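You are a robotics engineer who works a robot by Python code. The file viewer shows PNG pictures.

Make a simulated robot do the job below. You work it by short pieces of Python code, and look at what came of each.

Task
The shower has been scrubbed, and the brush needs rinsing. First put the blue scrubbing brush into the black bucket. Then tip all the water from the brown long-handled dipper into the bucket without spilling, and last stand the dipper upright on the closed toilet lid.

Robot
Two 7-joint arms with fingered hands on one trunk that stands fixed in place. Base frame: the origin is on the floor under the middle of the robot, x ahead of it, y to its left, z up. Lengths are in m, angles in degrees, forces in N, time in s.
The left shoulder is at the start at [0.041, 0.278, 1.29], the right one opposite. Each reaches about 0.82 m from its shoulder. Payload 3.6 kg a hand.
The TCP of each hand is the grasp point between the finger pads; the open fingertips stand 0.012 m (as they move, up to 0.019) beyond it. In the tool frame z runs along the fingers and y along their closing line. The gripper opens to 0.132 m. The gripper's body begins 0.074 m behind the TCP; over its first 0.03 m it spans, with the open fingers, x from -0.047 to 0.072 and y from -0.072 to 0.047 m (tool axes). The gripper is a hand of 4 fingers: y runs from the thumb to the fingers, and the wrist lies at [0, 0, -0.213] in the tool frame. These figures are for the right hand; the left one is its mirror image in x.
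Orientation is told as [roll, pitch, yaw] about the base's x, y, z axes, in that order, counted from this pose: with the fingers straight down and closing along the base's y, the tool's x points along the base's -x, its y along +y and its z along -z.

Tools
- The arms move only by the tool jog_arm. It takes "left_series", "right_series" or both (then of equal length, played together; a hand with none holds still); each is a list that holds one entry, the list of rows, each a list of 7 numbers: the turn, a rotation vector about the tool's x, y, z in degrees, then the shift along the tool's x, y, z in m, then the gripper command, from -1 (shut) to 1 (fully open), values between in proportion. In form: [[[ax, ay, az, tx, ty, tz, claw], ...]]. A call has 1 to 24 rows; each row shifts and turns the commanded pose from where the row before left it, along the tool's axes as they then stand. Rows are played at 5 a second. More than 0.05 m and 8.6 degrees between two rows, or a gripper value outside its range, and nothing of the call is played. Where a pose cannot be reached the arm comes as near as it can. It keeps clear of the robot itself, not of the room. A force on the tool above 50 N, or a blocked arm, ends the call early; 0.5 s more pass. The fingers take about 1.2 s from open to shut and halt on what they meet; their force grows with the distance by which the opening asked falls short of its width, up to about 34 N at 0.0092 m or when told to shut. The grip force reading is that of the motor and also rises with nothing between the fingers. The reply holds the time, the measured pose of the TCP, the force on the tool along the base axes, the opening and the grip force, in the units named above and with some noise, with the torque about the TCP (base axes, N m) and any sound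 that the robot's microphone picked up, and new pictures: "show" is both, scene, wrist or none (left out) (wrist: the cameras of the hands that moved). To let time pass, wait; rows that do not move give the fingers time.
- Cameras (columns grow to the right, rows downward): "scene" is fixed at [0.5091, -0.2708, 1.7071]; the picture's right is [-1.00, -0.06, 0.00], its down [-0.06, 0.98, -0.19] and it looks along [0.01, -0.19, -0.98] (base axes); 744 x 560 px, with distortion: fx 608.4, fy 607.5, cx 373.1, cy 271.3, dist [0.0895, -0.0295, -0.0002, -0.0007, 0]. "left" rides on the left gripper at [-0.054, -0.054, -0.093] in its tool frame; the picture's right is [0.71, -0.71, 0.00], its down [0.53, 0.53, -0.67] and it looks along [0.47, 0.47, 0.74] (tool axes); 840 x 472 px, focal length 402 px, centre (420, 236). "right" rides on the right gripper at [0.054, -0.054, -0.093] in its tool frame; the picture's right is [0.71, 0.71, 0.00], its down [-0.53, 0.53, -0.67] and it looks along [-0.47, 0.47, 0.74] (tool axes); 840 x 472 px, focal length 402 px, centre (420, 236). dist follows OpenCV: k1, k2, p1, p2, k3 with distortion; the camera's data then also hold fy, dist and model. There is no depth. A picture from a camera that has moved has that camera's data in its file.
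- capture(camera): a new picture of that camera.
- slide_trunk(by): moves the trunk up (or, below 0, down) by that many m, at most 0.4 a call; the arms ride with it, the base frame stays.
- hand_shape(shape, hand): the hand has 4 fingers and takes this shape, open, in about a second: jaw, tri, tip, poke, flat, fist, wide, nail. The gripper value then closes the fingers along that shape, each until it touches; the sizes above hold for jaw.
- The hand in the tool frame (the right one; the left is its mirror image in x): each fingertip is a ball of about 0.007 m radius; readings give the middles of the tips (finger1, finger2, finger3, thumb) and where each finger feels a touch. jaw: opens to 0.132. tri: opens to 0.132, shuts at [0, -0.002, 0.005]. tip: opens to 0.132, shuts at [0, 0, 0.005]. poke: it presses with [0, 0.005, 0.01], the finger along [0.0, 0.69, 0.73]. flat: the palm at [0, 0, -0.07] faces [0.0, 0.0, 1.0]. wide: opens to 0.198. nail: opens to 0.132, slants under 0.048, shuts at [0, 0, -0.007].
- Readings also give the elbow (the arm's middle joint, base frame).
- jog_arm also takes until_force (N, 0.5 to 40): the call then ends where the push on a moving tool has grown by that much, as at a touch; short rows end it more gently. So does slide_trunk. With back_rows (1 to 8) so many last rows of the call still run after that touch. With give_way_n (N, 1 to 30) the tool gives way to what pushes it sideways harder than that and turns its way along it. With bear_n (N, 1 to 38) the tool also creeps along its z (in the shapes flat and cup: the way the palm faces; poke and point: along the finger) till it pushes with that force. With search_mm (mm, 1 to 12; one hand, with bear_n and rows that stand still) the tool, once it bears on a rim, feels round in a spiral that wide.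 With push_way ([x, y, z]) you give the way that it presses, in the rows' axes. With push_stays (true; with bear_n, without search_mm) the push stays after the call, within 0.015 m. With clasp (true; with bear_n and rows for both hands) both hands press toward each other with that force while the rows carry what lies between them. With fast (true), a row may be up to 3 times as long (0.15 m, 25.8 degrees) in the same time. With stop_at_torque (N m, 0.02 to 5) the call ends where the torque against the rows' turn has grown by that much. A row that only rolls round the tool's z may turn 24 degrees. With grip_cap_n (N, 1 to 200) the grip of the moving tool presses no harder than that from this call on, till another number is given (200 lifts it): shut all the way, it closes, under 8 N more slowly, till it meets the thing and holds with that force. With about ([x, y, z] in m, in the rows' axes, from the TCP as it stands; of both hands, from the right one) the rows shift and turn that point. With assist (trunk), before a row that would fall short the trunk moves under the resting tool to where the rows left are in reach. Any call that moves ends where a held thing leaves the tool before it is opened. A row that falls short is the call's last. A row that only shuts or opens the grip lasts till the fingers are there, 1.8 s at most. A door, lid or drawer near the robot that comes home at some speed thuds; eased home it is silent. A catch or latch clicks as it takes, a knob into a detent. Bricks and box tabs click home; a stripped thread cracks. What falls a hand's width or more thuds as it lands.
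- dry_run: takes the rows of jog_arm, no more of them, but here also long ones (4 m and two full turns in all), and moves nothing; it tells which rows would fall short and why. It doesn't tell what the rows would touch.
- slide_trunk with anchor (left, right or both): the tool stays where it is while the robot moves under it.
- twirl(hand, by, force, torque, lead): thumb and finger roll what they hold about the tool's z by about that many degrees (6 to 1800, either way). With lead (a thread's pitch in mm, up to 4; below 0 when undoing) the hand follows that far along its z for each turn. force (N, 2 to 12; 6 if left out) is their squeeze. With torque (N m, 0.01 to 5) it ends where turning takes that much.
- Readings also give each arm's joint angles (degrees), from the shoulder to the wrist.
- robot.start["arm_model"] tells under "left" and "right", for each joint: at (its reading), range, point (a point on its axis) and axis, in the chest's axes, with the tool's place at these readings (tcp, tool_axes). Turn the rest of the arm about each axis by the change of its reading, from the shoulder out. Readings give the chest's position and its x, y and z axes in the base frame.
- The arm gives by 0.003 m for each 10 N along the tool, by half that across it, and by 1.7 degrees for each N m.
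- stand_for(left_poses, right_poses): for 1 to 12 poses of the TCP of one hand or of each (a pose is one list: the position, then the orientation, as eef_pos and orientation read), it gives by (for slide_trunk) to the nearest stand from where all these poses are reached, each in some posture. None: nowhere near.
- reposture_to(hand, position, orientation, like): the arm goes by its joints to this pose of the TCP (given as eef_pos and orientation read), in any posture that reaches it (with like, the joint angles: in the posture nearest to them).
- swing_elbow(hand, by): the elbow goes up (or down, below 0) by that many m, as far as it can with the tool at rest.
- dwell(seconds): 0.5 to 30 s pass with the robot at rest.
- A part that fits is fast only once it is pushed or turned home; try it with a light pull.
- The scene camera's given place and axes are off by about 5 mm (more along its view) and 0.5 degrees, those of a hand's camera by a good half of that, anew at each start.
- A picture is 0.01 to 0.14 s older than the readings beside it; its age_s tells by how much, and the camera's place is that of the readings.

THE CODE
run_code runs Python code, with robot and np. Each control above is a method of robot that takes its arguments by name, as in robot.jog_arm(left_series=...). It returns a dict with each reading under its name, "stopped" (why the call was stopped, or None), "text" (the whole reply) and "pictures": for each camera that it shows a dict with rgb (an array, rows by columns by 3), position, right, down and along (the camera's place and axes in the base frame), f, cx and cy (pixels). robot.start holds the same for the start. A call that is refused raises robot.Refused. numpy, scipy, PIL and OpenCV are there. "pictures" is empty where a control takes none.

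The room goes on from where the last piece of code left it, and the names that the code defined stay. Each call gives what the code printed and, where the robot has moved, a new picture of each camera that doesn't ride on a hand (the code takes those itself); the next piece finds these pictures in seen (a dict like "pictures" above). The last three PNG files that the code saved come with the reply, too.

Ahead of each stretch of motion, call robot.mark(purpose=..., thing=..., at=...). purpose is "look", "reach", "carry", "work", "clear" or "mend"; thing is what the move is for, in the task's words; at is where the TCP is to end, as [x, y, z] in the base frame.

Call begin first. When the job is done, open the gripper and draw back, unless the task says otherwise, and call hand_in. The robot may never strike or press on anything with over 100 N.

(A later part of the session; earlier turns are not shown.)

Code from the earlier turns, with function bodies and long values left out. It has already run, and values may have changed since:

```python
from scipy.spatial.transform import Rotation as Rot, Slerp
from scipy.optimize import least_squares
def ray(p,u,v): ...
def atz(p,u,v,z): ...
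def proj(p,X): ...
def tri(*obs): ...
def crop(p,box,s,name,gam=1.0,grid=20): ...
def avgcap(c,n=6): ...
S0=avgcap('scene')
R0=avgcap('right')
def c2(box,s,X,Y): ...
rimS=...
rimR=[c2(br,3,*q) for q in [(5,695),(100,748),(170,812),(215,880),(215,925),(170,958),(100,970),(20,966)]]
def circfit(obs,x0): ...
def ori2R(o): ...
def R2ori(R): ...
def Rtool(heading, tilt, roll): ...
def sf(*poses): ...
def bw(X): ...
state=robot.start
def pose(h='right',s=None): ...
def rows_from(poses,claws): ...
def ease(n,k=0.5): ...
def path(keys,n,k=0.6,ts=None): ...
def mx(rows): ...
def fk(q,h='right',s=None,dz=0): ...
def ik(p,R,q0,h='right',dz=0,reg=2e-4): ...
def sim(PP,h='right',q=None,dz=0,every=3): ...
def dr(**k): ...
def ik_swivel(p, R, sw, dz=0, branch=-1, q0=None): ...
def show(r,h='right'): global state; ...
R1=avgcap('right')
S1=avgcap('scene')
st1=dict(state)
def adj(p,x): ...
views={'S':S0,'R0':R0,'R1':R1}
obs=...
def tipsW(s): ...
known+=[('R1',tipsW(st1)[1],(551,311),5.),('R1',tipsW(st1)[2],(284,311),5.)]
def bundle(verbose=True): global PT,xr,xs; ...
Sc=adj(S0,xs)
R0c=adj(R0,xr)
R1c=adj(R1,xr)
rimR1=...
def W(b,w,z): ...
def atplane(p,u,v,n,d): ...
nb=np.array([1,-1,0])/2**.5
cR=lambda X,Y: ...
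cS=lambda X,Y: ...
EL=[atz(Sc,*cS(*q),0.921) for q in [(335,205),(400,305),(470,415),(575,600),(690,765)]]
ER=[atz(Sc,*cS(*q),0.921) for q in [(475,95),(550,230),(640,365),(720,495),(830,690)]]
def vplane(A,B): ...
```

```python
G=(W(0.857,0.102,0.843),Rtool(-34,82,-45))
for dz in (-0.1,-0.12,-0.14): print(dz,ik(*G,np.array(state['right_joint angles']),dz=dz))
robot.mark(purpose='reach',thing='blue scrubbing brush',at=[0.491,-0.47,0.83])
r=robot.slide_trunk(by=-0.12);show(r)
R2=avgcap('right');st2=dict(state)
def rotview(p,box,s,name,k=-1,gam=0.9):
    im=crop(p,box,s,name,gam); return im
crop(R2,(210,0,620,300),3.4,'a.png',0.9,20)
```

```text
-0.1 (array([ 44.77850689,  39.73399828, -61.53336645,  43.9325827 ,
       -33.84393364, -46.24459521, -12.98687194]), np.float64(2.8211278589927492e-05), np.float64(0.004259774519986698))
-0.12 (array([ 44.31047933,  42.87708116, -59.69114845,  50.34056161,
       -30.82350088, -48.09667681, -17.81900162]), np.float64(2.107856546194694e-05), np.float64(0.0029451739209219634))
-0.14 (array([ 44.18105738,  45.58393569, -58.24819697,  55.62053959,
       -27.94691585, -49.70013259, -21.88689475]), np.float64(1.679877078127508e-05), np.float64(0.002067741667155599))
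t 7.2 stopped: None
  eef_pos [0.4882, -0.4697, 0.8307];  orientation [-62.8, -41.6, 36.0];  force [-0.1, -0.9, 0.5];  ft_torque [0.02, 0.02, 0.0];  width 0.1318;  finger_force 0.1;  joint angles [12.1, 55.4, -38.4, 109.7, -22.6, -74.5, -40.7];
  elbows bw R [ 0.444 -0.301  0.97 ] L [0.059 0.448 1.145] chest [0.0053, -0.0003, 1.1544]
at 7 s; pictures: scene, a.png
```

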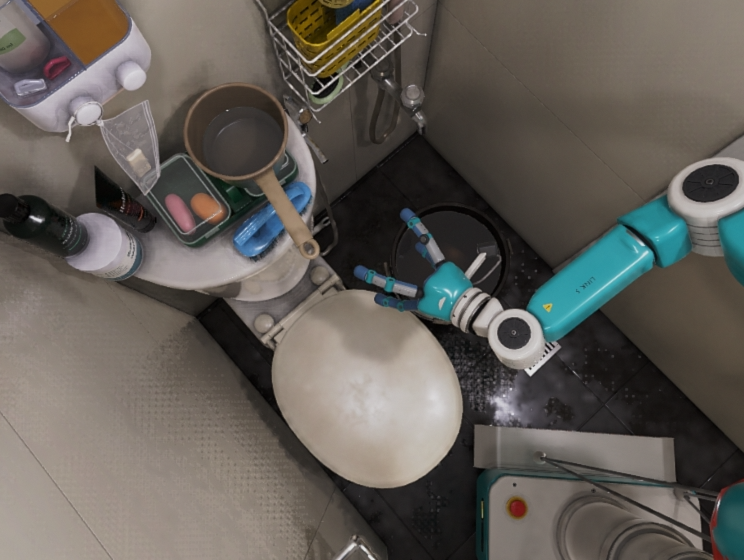

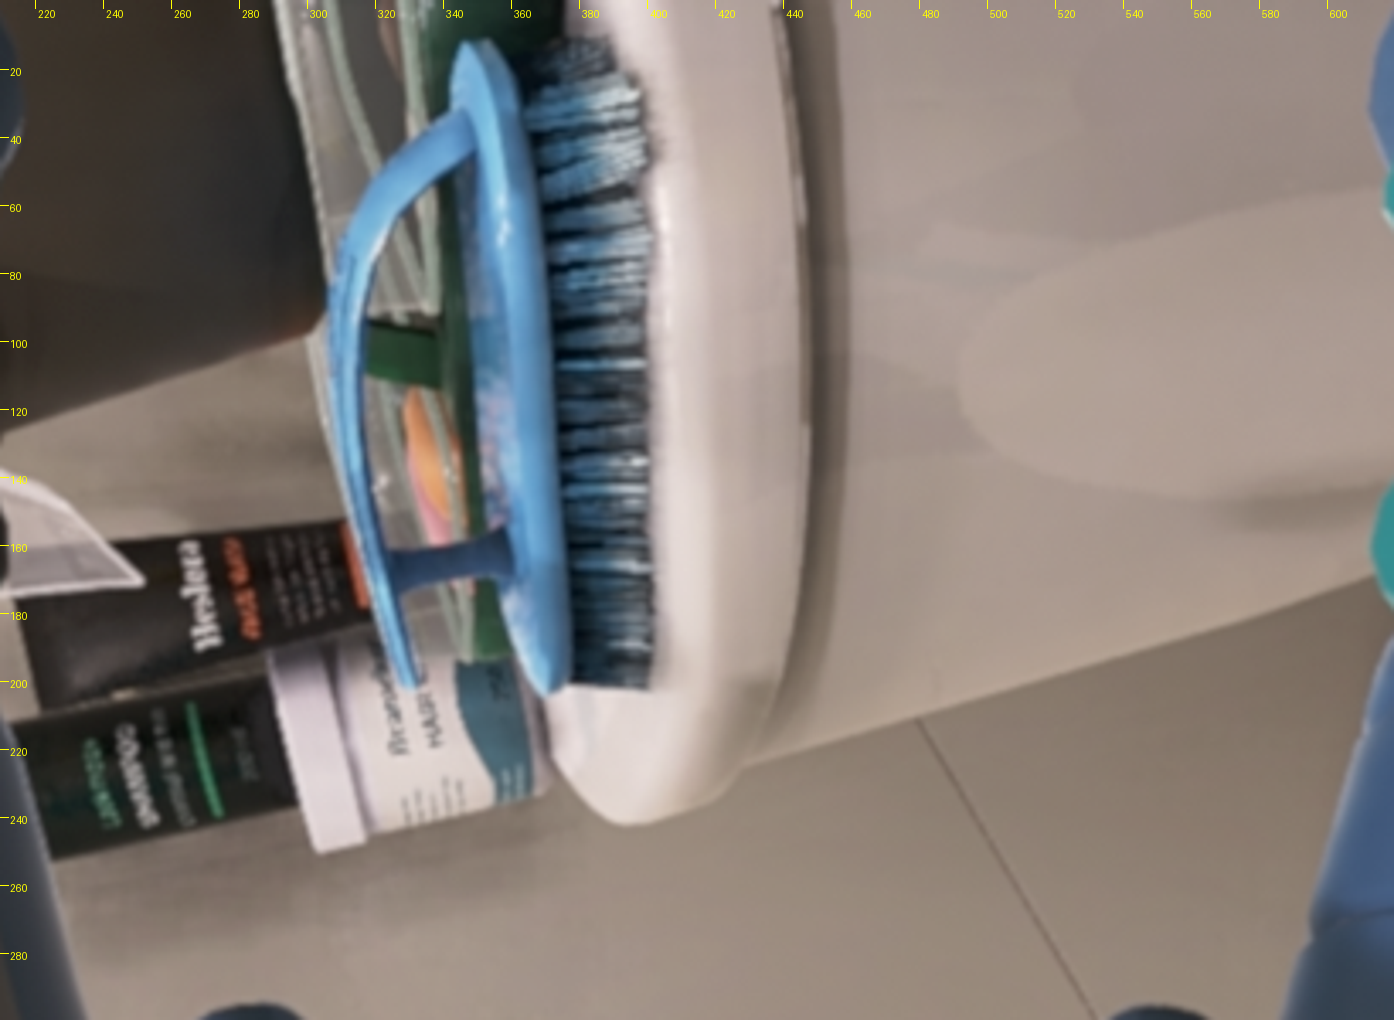

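```python
print(state['chest axes'],state['left_eef_pos'],state['left_joint angles'])
views['R2']=R2
c3=lambda X,Y:c2((210,0),3.4,X,Y)
obs['bag1']['R2']=c3(146,582);obs['barF']['R2']=c3(412,688);obs['post']['R2']=c3(515,555);obs['tube']['R2']=c3(42,712);obs['root']['R2']=c3(472,145)
bundle(False)
Sc=adj(S0,xs);R1c=adj(R1,xr);R2c=adj(R2,xr)
for n in('barF','post','root','ring'):print(n,bw(PT[n]))
n_,d_=vplane(W(0.848,0.17,0),W(0.858,0.05,0))
for nm,pts in dict(top=[(350,220),(330,300),(330,400),(345,500),(370,600)],bot=[(400,215),(368,300),(363,400),(372,480),(400,600)],plate=[(480,250),(490,350),(498,450)],post=[(440,548),(440,580)]).items():
    print(nm,[bw(atplane(R2c,*c3(*q),n_,d_)).tolist() for q in pts])
```

```text
[[0.9996, 0.0, -0.0272], [0.0, 1.0, 0.0], [0.0272, 0.0, 0.9996]] [0.4188, -0.0072, 0.9279] [85.4, 21.3, -72.6, 89.1, -94.7, 89.7, -6.1]
[ 0.0008 -0.0018  0.0043] [ 0.41 -0.12  0.12] [0.0012 0.0007 0.0022] [ 0.07 -0.1   0.12]
barF [0.843 0.171 0.84 ]
post [0.849 0.14  0.811]
root [0.852 0.045 0.812]
ring [0.752 0.104 0.92 ]
top [[0.857, 0.06, 0.836], [0.856, 0.074, 0.842], [0.854, 0.095, 0.846], [0.852, 0.119, 0.847], [0.85, 0.147, 0.845]]
bot [[0.857, 0.06, 0.826], [0.856, 0.075, 0.835], [0.854, 0.096, 0.839], [0.853, 0.115, 0.84], [0.85, 0.148, 0.839]]
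plate [[0.856, 0.068, 0.812], [0.855, 0.09, 0.812], [0.853, 0.113, 0.812]]
post [[0.851, 0.136, 0.828], [0.85, 0.145, 0.829]]
at 7 s; pictures: none, as the robot has not moved
```

```python
def cw(w): return 2*w/0.132-1
G=(W(0.857,0.102,0.843),Rtool(-34,82,-45))
app=W(np.cos(np.radians(8)),np.sin(np.radians(8)),-0.05)
pre=(G[0]-0.045*app,G[1])
N=10
PR=path([pose('right'),(G[0]-0.10*app+W(0,-0.02,0),Rtool(-34,79,-45)),pre],N)
PL=path([pose('left'),(np.array([0.32,-0.085,0.93]),pose('left')[1])],N)
rr=rows_from(PR,np.interp(range(N),[0,5],[0.7,cw(0.033)]));rl=rows_from(PL,[1]*N);print(mx(rr))
d=dr(left_series=[rl],right_series=[rr]);print(d)
sim(PR);sim(PL,'left')
if 'would fall short' not in d:
    robot.mark(purpose='reach',thing='blue scrubbing brush',at=pre[0].round(3).tolist())
    r=robot.jog_arm(left_series=[rl],right_series=[rr]);show(r)
    R3=avgcap('right');st3=dict(state);R3c=adj(R3,xr)
    print(bw(pose()[0]),[bw(t).tolist() for t in tipsW(state)],state['right_fingertips'])
    crop(R3,(0,0,840,472),1.8,'a.png',0.9,40)
```

```text
(np.float64(1.9), np.float64(0.021))
every row is in reach
3 [ 17.  53. -39. 102. -25. -71. -40.] 0.0 0.0 elbow bw [ 0.451 -0.277  0.968]
6 [ 24.  49. -41.  87. -31. -63. -37.] 0.0 0.0 elbow bw [ 0.464 -0.234  0.965]
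9 [ 31.  44. -42.  72. -35. -56. -33.] 0.0 0.0 elbow bw [ 0.472 -0.193  0.967]
10 [ 33.  43. -42.  69. -36. -54. -32.] 0.0 0.0 elbow bw [ 0.473 -0.184  0.968]
3 [ 86.  18. -73.  90. -95.  90.  -2.] 0.0 0.0 elbow bw [0.068 0.436 1.145]
6 [ 87.  13. -73.  92. -95.  90.   5.] 0.0 0.0 elbow bw [0.086 0.415 1.144]
9 [ 88.   9. -73.  93. -95.  90.  10.] 0.0 0.0 elbow bw [0.1   0.393 1.144]
10 [ 89.   8. -73.  93. -95.  91.  11.] 0.0 0.0 elbow bw [0.103 0.389 1.144]
t 10.4 stopped: None
  eef_pos [0.6442, -0.5075, 0.843];  orientation [-78.4, -44.5, 47.9];  force [-1.2, -0.4, 0.4];  ft_torque [-0.01, -0.01, 0.02];  width 0.0326;  finger_force 0.1;  joint angles [32.2, 43.1, -40.8, 69.4, -35.5, -53.9, -32.8];
  elbows bw R [ 0.472 -0.185  0.966] L [0.104 0.39  1.143] chest [0.0057, -0.0004, 1.1543]
  > left joints allow a turn about the tool's z of: [180.0, -160.0]
  > right joints allow a turn about the tool's z of: [360.0, -200.0]
[0.814 0.097 0.843] [[0.82, 0.082, 0.826], [0.814, 0.113, 0.826], [0.818, 0.114, 0.858], [0.824, 0.082, 0.859]] [[0.0227, 0.0005, 0.0053], [-0.0001, 0.023, 0.0057], [-0.023, -0.0001, 0.005], [0.0002, -0.0233, 0.0042]]
at 10 s; pictures: scene, a.png
```

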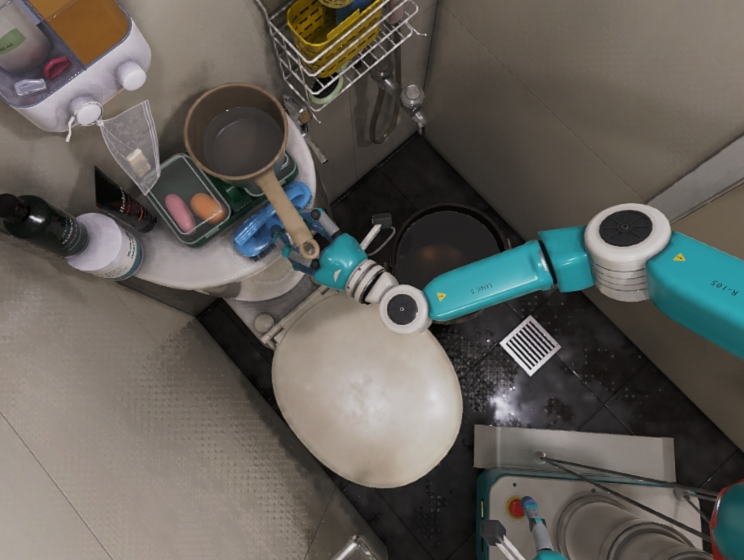

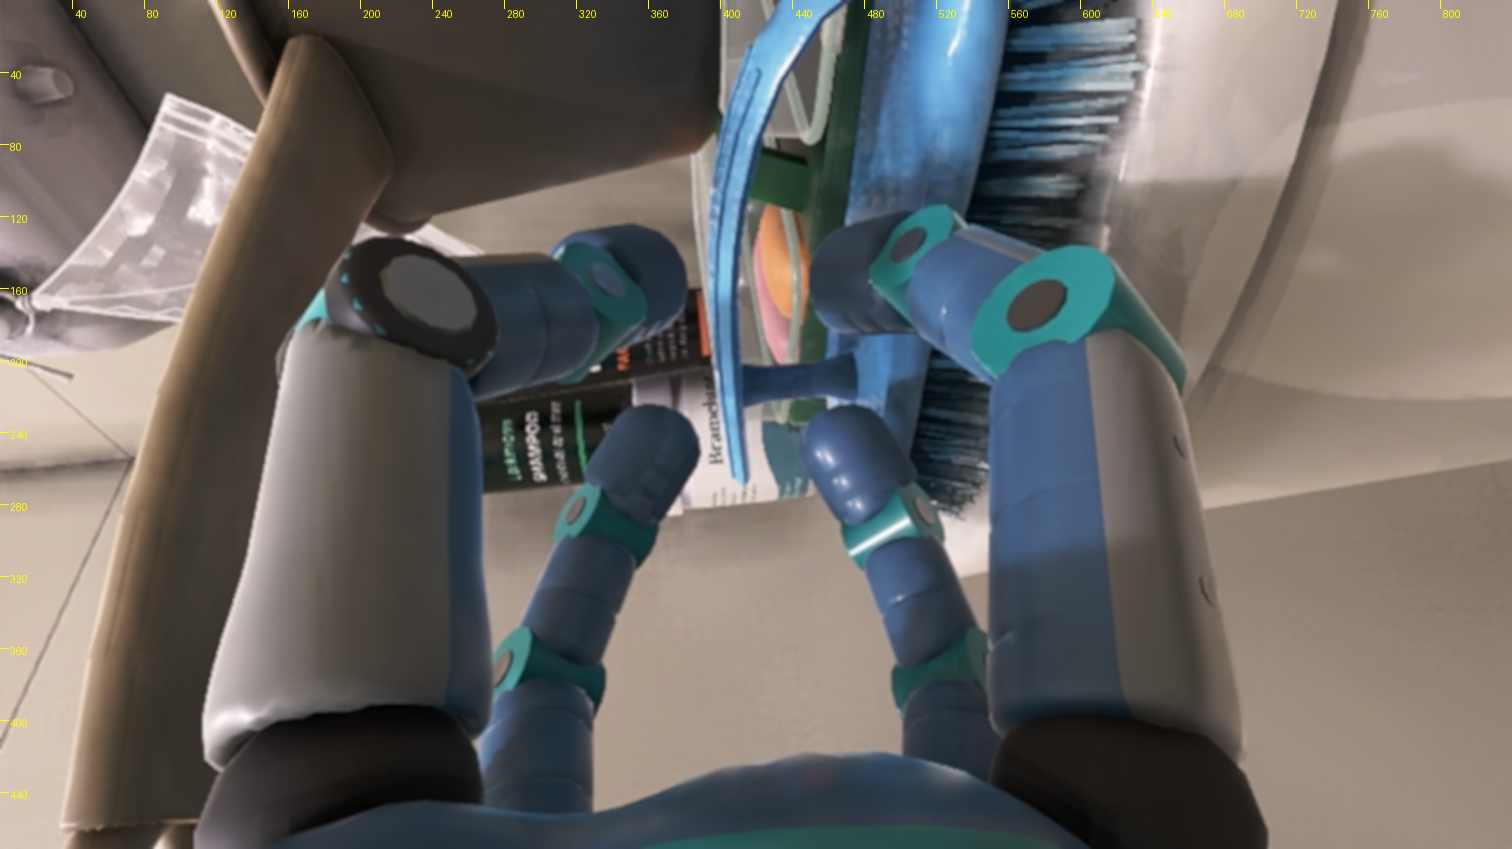

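```python
c4=lambda X,Y:c2((0,0),1.8,X,Y)
p,R=pose()
def intool(cam,uv,axis,val):
    n=R[:,axis];X=atplane(cam,*uv,n,n@p+val);return (R.T@(X-p)).round(4)
print('f1 tip',intool(R3c,c4(862,275),1,0),'DIP',intool(R3c,c4(908,245),1,-0.008),'PIP',intool(R3c,c4(1037,303),1,-0.009))
print('f2 tip',intool(R3c,c4(843,445),0,0),'DIP',intool(R3c,c4(925,510),0,0.008),'PIP',intool(R3c,c4(985,660),0,0.009))
for nm,pts in dict(top=[(722,100),(708,200),(706,290),(712,370)],bot=[(775,100),(750,200),(738,290),(740,360)],post=[(800,367),(800,397)]).items():
    print(nm,[bw(atplane(R3c,*c4(*q),n_,d_)).tolist() for q in pts])
print('bar end',tri((R3c,*c4(742,484)),(R2c,*c3(412,688)),(R1c,461,174),(Sc,240,245.5)), 'post',bw(tri((R3c,*c4(800,382)),(R2c,*c3(455,562)),(R1c,*cR(770,630)))[0]))
print('dipper handle bottom right edge',[bw(atplane(R3c,*c4(*q),*vplane(ER[1],ER[4]))).tolist() for q in [(250,170),(170,370),(115,560),(80,740),(64,825)]])
```

```text
f1 tip [0.0246 0.     0.0079] DIP [ 0.0362 -0.008  -0.0088] PIP [ 0.0465 -0.009  -0.035 ]
f2 tip [0.     0.024  0.0058] DIP [ 0.008   0.0342 -0.0088] PIP [ 0.009   0.04   -0.0351]
top [[0.856, 0.07, 0.843], [0.855, 0.088, 0.846], [0.853, 0.109, 0.847], [0.851, 0.132, 0.846]]
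bot [[0.856, 0.07, 0.834], [0.855, 0.089, 0.838], [0.853, 0.109, 0.84], [0.851, 0.129, 0.84]]
post [[0.851, 0.133, 0.825], [0.85, 0.143, 0.825]]
bar end (array([ 0.71653437, -0.47563042,  0.84026228]), [0.0009, 0.0005, 0.0011, 0.0008]) post [0.852 0.141 0.824]
dipper handle bottom right edge [[0.851, 0.074, 0.918], [0.815, 0.081, 0.922], [0.789, 0.086, 0.923], [0.769, 0.09, 0.922], [0.761, 0.091, 0.921]]
at 10 s; pictures: none, as the robot has not moved
```

```python
G=(W(0.8535,0.102,0.8445),Rtool(-36,79.5,-45))
N=5
PR=path([pose('right'),G],N)
rr=rows_from(PR,[cw(0.026)]*N)
robot.mark(purpose='reach',thing='blue scrubbing brush',at=G[0].round(3).tolist())
r=robot.jog_arm(right_series=[rr],until_force=4);show(r)
if r['stopped'] is None:
    r=robot.jog_arm(right_series=[[[0,0,0,0,0,0,-1]]],grip_cap_n=12);show(r)
print(bw(pose()[0]),state['right_fingertips'])
R4=avgcap('right');crop(R4,(0,0,840,472),1.8,'a.png',0.9,40)
```

```text
t 12.4 stopped: None
  eef_pos [0.6763, -0.5301, 0.8455];  orientation [-75.6, -44.0, 44.2];  force [-0.2, 0.0, -0.4];  ft_torque [0.0, 0.02, 0.01];  width 0.0251;  finger_force 0.0;  joint angles [38.5, 40.5, -40.5, 56.9, -33.0, -48.0, -33.5];
  elbows bw R [ 0.483 -0.151  0.977] L [0.104 0.39  1.143] chest [0.0062, -0.0005, 1.1539]
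  > right joints allow a turn about the tool's z of: [360.0, -190.0]
t 13.9 stopped: None
  eef_pos [0.6755, -0.5312, 0.8456];  orientation [-75.7, -43.8, 44.2];  force [-0.6, 0.7, 0.2];  ft_torque [-0.04, 0.0, 0.0];  width 0.0073;  finger_force 12.0;  joint angles [38.4, 40.6, -40.5, 56.9, -33.0, -48.1, -33.5];
  elbows bw R [ 0.483 -0.151  0.977] L [0.104 0.39  1.143] chest [0.0061, -0.0005, 1.1539]
  > right_touch: [[0.0097, -0.0027, 0.0038], [-0.0019, 0.0079, 0.0047], [-0.0064, 0.0037, 0.005], [0.002, -0.005, 0.0047]]
  > right joints allow a turn about the tool's z of: [360.0, -190.0]
[0.853 0.102 0.846] [[0.0132, -0.0005, 0.0048], [-0.0009, 0.0108, 0.0048], [-0.009, 0.0001, 0.005], [0.0002, -0.0075, 0.0052]]
at 14 s; pictures: scene, a.png
```

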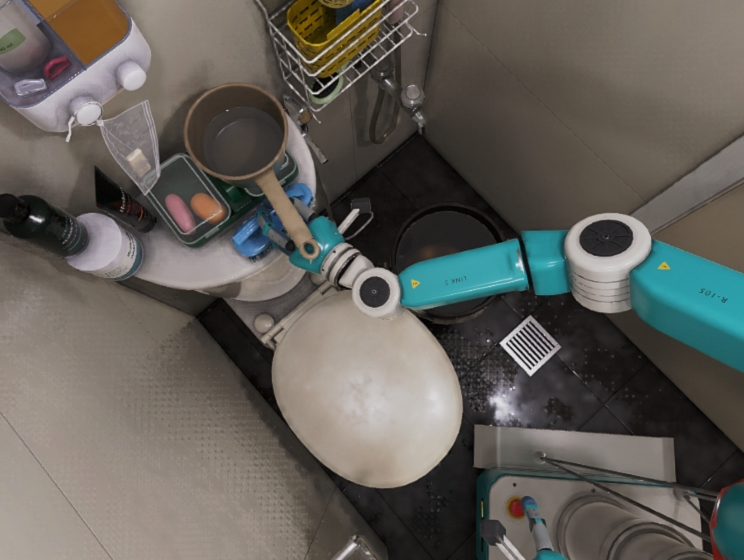

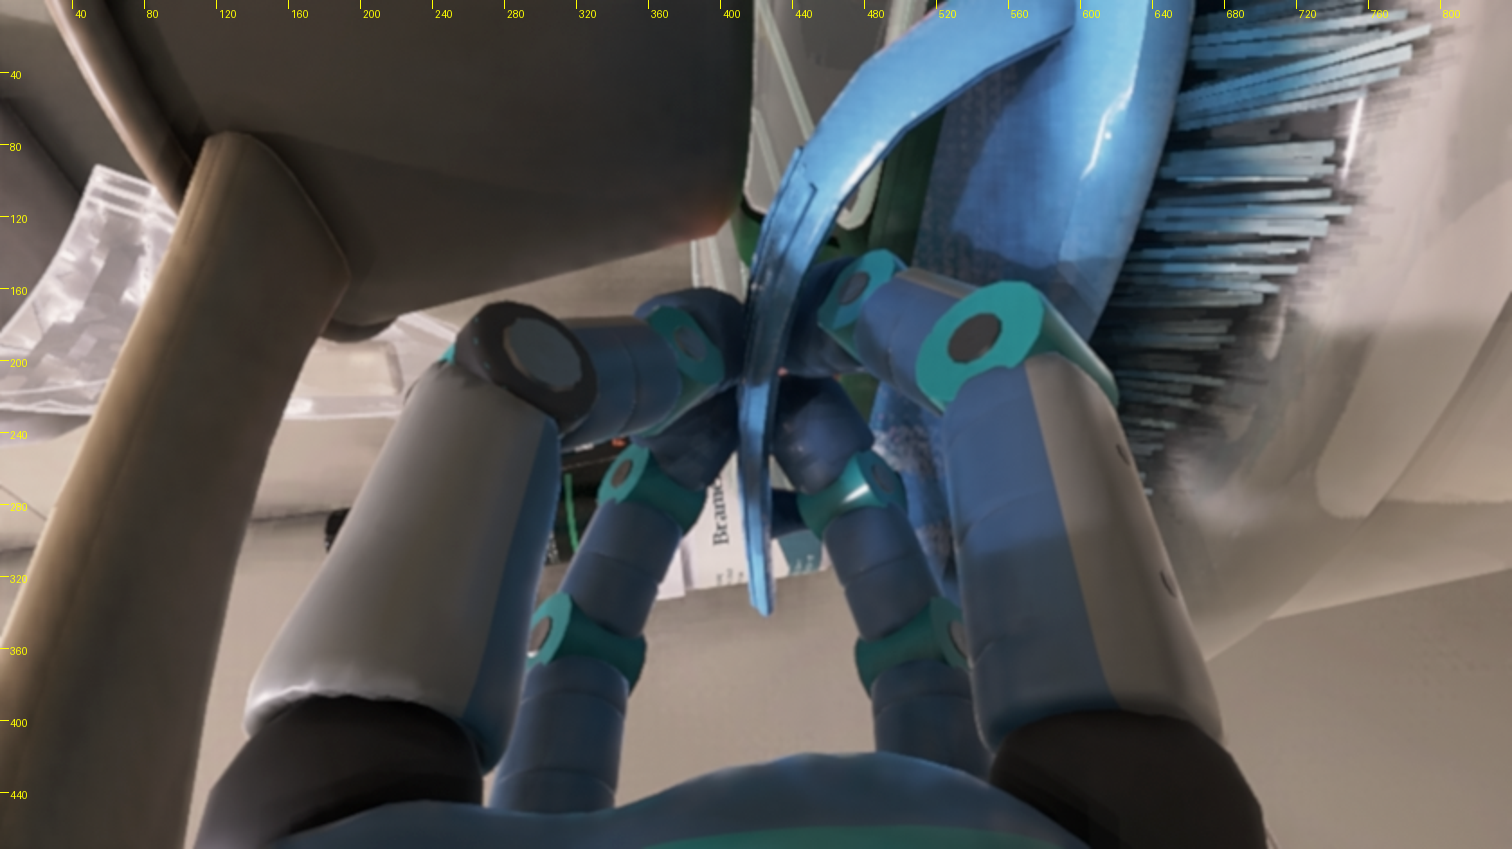

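```python
p,R=pose()
B1=(np.array([0.375,-0.59,0.66]),Rtool(-42,12,-45))
keys=[(p,R),(W(0.848,0.101,0.851),R),(W(0.79,0.07,0.853),R),(W(0.725,0.0,0.845),Rtool(-37,72,-45)),(W(0.69,-0.10,0.77),Rtool(-40,42,-45)),B1]
N=22
PR=path(keys,N,k=0.3,ts=[0,0.09,0.28,0.47,0.72,1])
rr=rows_from(PR,[-1]*N);print(mx(rr))
d=dr(right_series=[rr]);print(d)
q=sim(PR);sim([B1]*5,q=q,dz=[-.07,-.14,-.21,-.28],every=1)
if 'would fall short' not in d and 'REFUSED' not in d:
    robot.mark(purpose='carry',thing='blue scrubbing brush',at=B1[0].round(3).tolist())
    r=robot.jog_arm(right_series=[rr]);show(r)
    R5=avgcap('right');st5=dict(state);crop(R5,(0,0,840,472),1.8,'a.png',0.6,40)
```

```text
(np.float64(6.4), np.float64(0.03))
every row is in reach
3 [ 37.  41. -40.  60. -32. -50. -35.] 0.0 0.0 elbow bw [ 0.481 -0.159  0.977]
6 [ 30.  46. -39.  77. -31. -58. -37.] 0.0 0.0 elbow bw [ 0.472 -0.204  0.968]
9 [ 19.  53. -37.  96. -25. -66. -40.] 0.0 0.0 elbow bw [ 0.46  -0.269  0.973]
12 [  9.  62. -33. 109.  -9. -70. -42.] 0.0 0.0 elbow bw [ 0.45  -0.328  1.001]
15 [  4.  70. -31. 107.  15. -62. -46.] 0.0 0.0 elbow bw [ 0.447 -0.36   1.036]
18 [  5.  72. -33.  97.  35. -54. -58.] 0.0 0.0 elbow bw [ 0.452 -0.359  1.043]
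21 [ 10.  68. -36.  82.  54. -53. -75.] 0.0 0.0 elbow bw [ 0.458 -0.338  1.026]
22 [ 12.  65. -37.  77.  59. -53. -82.] 0.0 0.0 elbow bw [ 0.46  -0.327  1.017]
1 [ 10.  75. -33.  88.  63. -59. -78.] 0.0 0.0 elbow bw [ 0.466 -0.351  0.994]
2 [  9.  84. -29.  96.  70. -63. -76.] 0.0 0.0 elbow bw [ 0.469 -0.365  0.973]
3 [  9.  93. -24. 101.  79. -66. -76.] 0.0 0.0 elbow bw [ 0.468 -0.372  0.954]
4 [  9. 103. -19. 103.  89. -68. -78.] 0.0 0.0 elbow bw [ 0.46  -0.372  0.937]
t 18.8 stopped: None
  eef_pos [0.3763, -0.5877, 0.659];  orientation [-8.3, -8.6, 3.6];  force [0.3, 0.0, 0.0];  ft_torque [0.0, 0.0, 0.0];  width 0.0072;  finger_force 12.4;  joint angles [12.4, 66.4, -38.5, 77.3, 59.7, -52.4, -80.6];
  elbows bw R [ 0.462 -0.329  1.02 ] L [0.104 0.39  1.143] chest [0.0058, -0.0006, 1.154]
  > right_touch: [[0.0105, -0.0025, 0.0039], [-0.0016, 0.0082, 0.0048], [-0.0068, 0.0015, 0.0053], [0.0016, -0.0047, 0.0047]]
  > right joints allow a turn about the tool's z of: [360.0, -100.0]
at 19 s; pictures: scene, a.png
```

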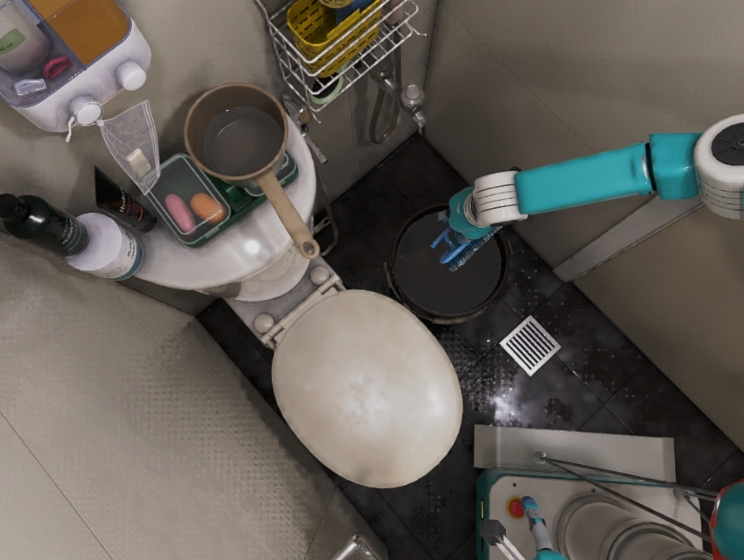

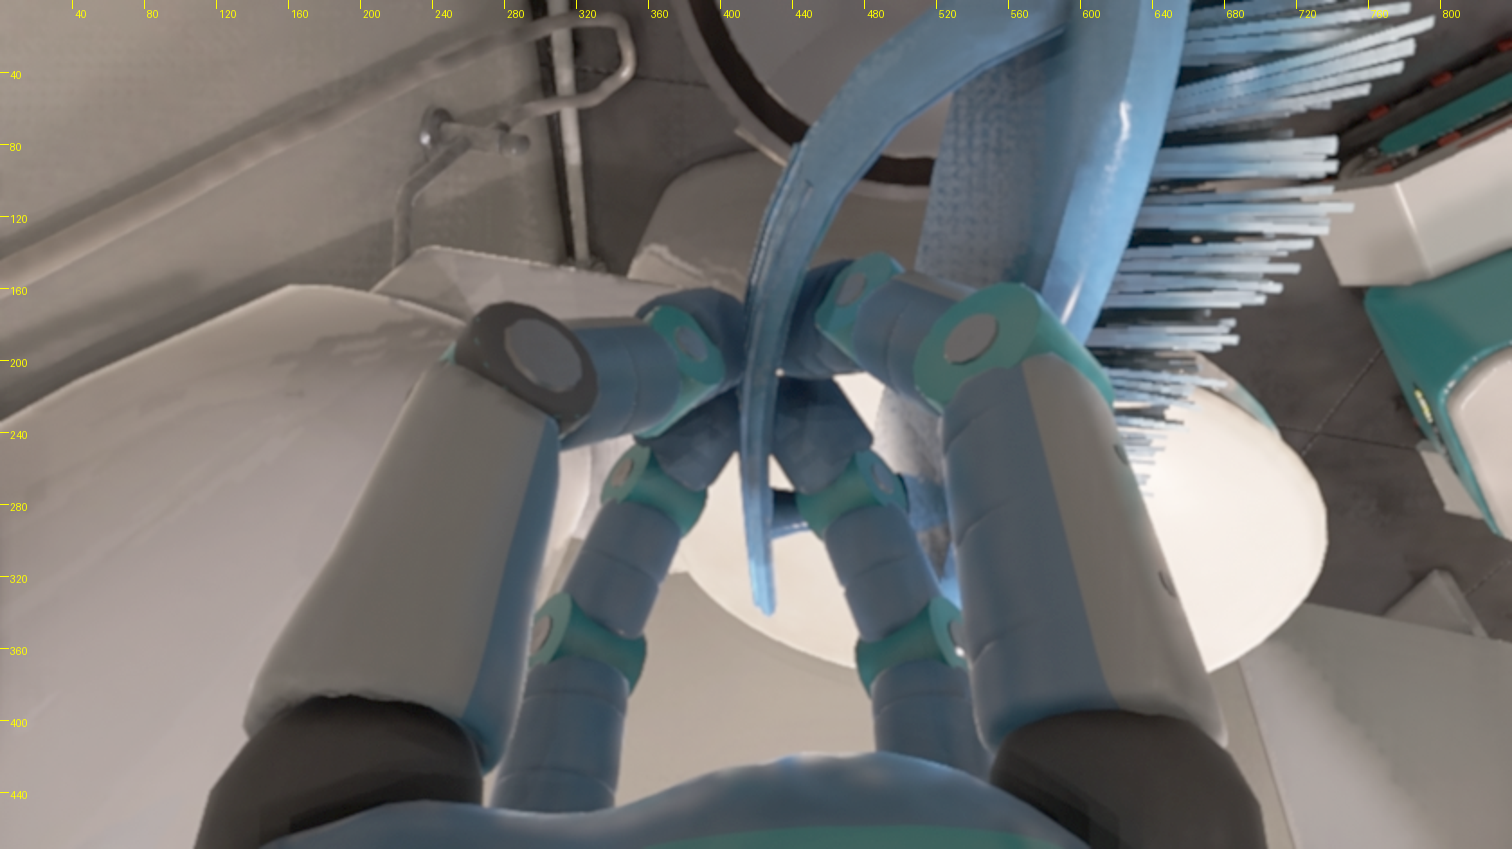

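```python
crop(R5,(360,0,560,130),7,'a.png',0.55,20)
R5c=adj(R5,xr)
cb=lambda X,Y:c2((360,170),5,X,Y)
rimBS=np.array([cb(*q) for q in [(440,168),(300,205),(205,300),(165,440),(190,580),(280,682),(440,724),(600,685),(700,590),(738,450),(705,310)]])
watS=np.array([cb(*q) for q in [(440,205),(320,228),(235,300),(182,420),(690,370),(708,470),(675,580),(590,670)]])
rimBR=np.array([c4(*q) for q in [(682,15),(705,65),(745,115),(785,152),(860,186),(915,191)]])
watR=np.array([c4(*q) for q in [(715,8),(740,55),(775,100),(805,125),(880,155),(925,157)]])
print(circfit([(Sc,rimBS),(R5c,rimBR)],[0.345,-0.59,0.28,0.14]))
print(circfit([(Sc,watS),(R5c,watR)],[0.345,-0.59,0.2,0.13]))
print('bail end',tri((Sc,*cb(127,463)),(R5c,*c4(738,130))))
```

```text
(array([ 0.35259923, -0.59506869,  0.31625284,  0.13428339]), array([ 0.1,  0.1,  0.8,  0.9, -1.3, -1.7,  0.9,  1.1,  0.4,  0. , -1.3,
       -0.4, -0.3,  1.2,  0. , -0.6,  0. ]))
(array([ 0.35182613, -0.5954296 ,  0.29190991,  0.12377814]), array([ 0.4, -0.6, -0.1, -0.6, -0.3, -0.3,  0.4,  0.5, -0.1,  0.8,  0.3,
       -0.2, -0.4, -0.1]))
bail end (array([ 0.50141165, -0.58011414,  0.30094165]), [0.0004, 0.0004])
at 19 s; pictures: a.png
```

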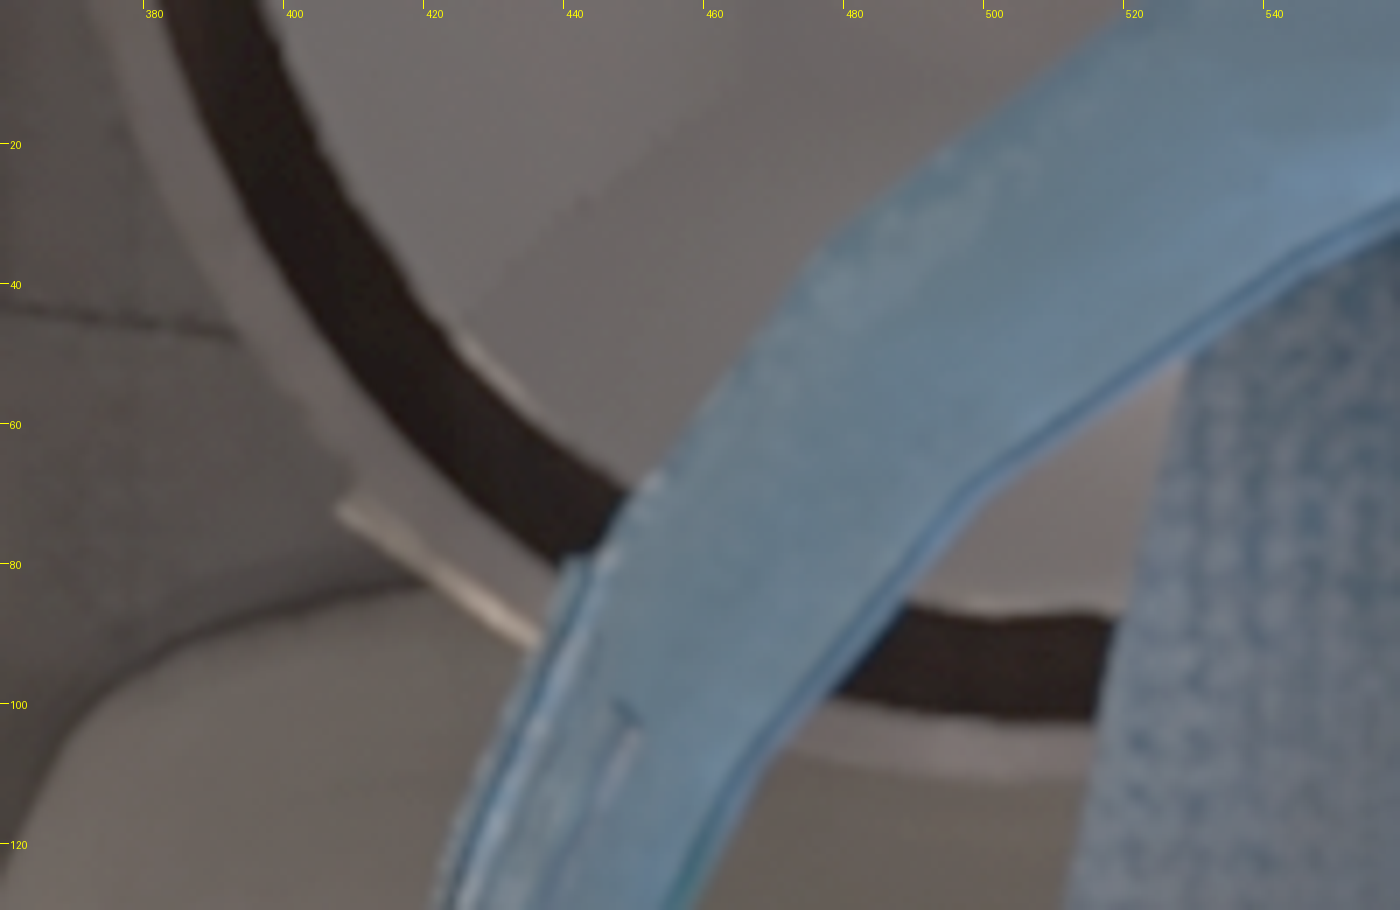

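```python
c5=lambda X,Y:c2((360,0),7,X,Y)
rimBR=np.array([c5(*q) for q in [(135,50),(205,230),(300,385),(400,490),(850,725),(1000,745),(1080,747)]])
watR=np.array([c5(*q) for q in [(265,10),(330,170),(420,300),(520,400),(620,490),(920,607),(1100,617)]])
print(circfit([(Sc,rimBS),(R5c,rimBR)],[0.345,-0.59,0.28,0.14])[0],circfit([(Sc,watS),(R5c,watR)],[0.345,-0.59,0.2,0.13])[0])
B2=(np.array([0.368,-0.606,0.32]),Rtool(-42,15,-45))
robot.mark(purpose='carry',thing='blue scrubbing brush',at=B2[0].round(3).tolist())
r=robot.slide_trunk(by=-0.26);show(r);print(state['chest axes'],state['left_eef_pos'])
N=6
PR=path([pose(),B2],N);rr=rows_from(PR,[-1]*N);d=dr(right_series=[rr]);print(d);sim(PR)
if r['stopped'] is None and 'would fall short' not in d:
    r=robot.jog_arm(right_series=[rr]);show(r)
R6=avgcap('right');crop(R6,(0,0,840,472),1.8,'a.png',0.6,40)
```

```text
[ 0.35292297 -0.59490687  0.3173119   0.13414414] [ 0.3513349  -0.59452683  0.2921223   0.12356999]
t 22.5 stopped: None
  eef_pos [0.3754, -0.5889, 0.4002];  orientation [-8.5, -8.6, 3.6];  force [1.1, -0.7, -1.0];  ft_torque [-0.01, 0.0, -0.01];  width 0.0073;  finger_force 11.9;  joint angles [12.0, 72.8, -34.2, 85.7, 58.8, -48.1, -74.6];
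  elbows bw R [ 0.481 -0.327  0.784] L [0.138 0.417 0.892] chest [0.0461, 0.0009, 0.8959]
  > right_touch: [[0.0101, -0.0029, 0.0043], [-0.0022, 0.0072, 0.0046], [-0.0058, 0.0017, 0.0049], [0.0021, -0.0054, 0.0053]]
[[0.9757, 0.0, -0.2192], [0.0, 1.0, 0.0001], [0.2192, -0.0001, 0.9757]] [0.3201, -0.083, 0.6717]
every row is in reach
3 [ 13.  67. -36.  77.  56. -43. -78.] 0.0 0.0 elbow bw [ 0.474 -0.315  0.753]
6 [ 15.  61. -38.  67.  54. -38. -81.] 0.0 0.0 elbow bw [ 0.466 -0.299  0.724]
t 24.2 stopped: None
  eef_pos [0.369, -0.6056, 0.3187];  orientation [-10.5, -10.6, 3.8];  force [-0.1, 0.5, -0.5];  ft_torque [0.0, -0.03, 0.0];  width 0.0074;  finger_force 11.8;  joint angles [14.8, 61.3, -38.2, 67.9, 54.0, -38.4, -80.7];
  elbows bw R [ 0.466 -0.299  0.725] L [0.138 0.417 0.892] chest [0.0461, 0.0009, 0.8958]
  > right_touch: [[0.0096, -0.0036, 0.0039], [-0.0017, 0.0082, 0.0054], [-0.0056, 0.0024, 0.0057], [0.0016, -0.0052, 0.0052]]
  > right joints allow a turn about the tool's z of: [360.0, -250.0]
at 24 s; pictures: scene, a.png
```

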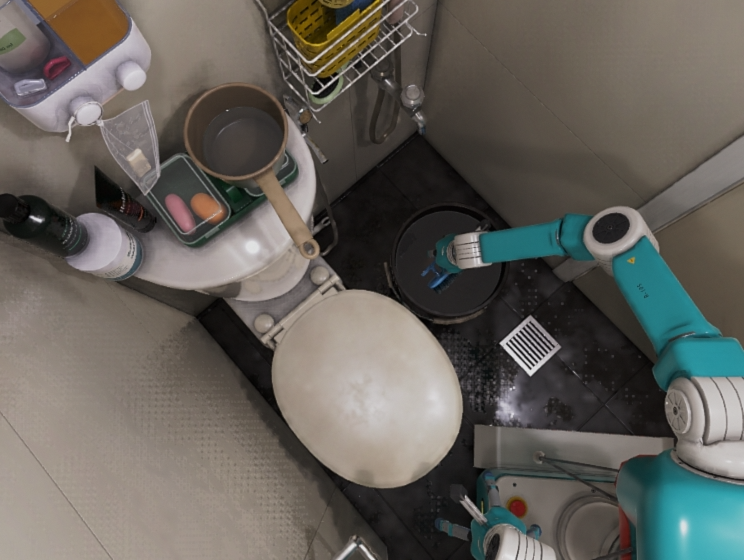

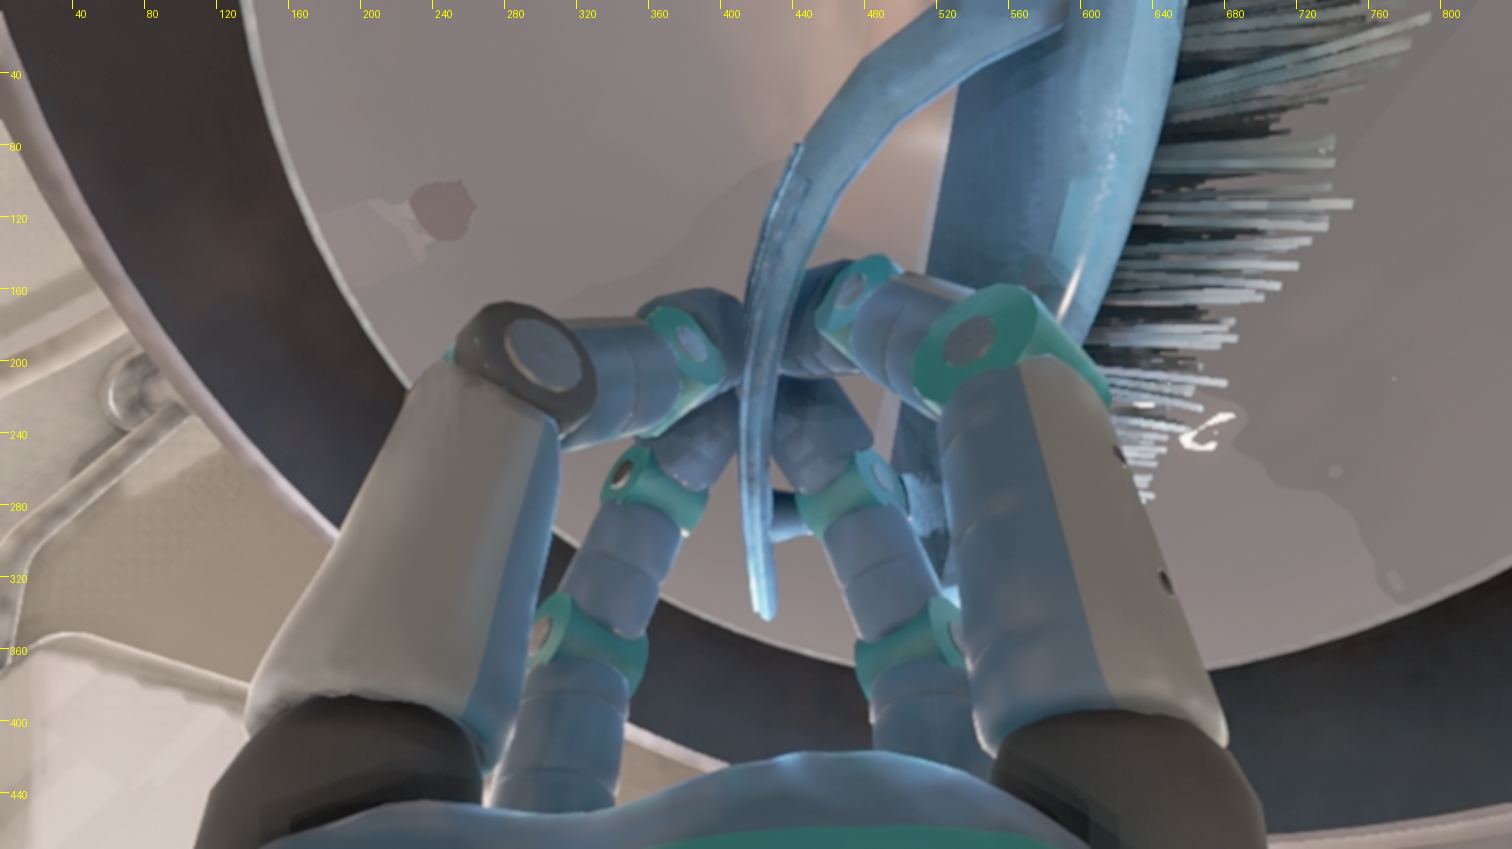

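```python
R6c=adj(R6,xr)
rimBR6=np.array([c4(*q) for q in [(15,70),(90,260),(170,370),(260,470),(330,530),(640,737),(710,768),(1300,842),(1480,817)]])
watR6=np.array([c4(*q) for q in [(255,40),(300,205),(370,335),(680,607),(830,660),(1230,668),(1400,620),(1500,570)]])
print(circfit([(Sc,rimBS),(R5c,rimBR),(R6c,rimBR6)],[0.352,-0.595,0.317,0.134])[0],circfit([(Sc,watS),(R5c,watR),(R6c,watR6)],[0.352,-0.595,0.28,0.124])[0])
p,R=pose()
robot.mark(purpose='clear',thing='blue scrubbing brush',at=[0.372,-0.60,0.40])
PR=[(p,R)]*4+path([(p,R),(np.array([0.372,-0.60,0.40]),R)],5)
rr=rows_from(PR,[cw(.02),cw(.035),cw(.042),cw(.042)]+[cw(.045)]*5)
r=robot.jog_arm(right_series=[rr]);show(r)
R7=avgcap('right',2);crop(R7,(0,0,840,472),1.5,'a.png',0.6,40)
```

```text
[ 0.3529393  -0.59458388  0.32898647  0.130321  ] [ 0.35146273 -0.59487112  0.29325395  0.12316753]
t 27.5 stopped: None
  eef_pos [0.3716, -0.5997, 0.4001];  orientation [-10.5, -10.5, 3.8];  force [0.9, 0.3, 0.1];  ft_torque [-0.02, -0.01, 0.0];  width 0.0461;  finger_force 0.1;  joint angles [9.9, 73.7, -33.7, 86.4, 55.5, -45.6, -72.2];
  elbows bw R [ 0.478 -0.333  0.787] L [0.137 0.416 0.891] chest [0.0461, 0.0009, 0.8958]
  > right joints allow a turn about the tool's z of: [360.0, -110.0]
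at 28 s; pictures: scene, a.png
```

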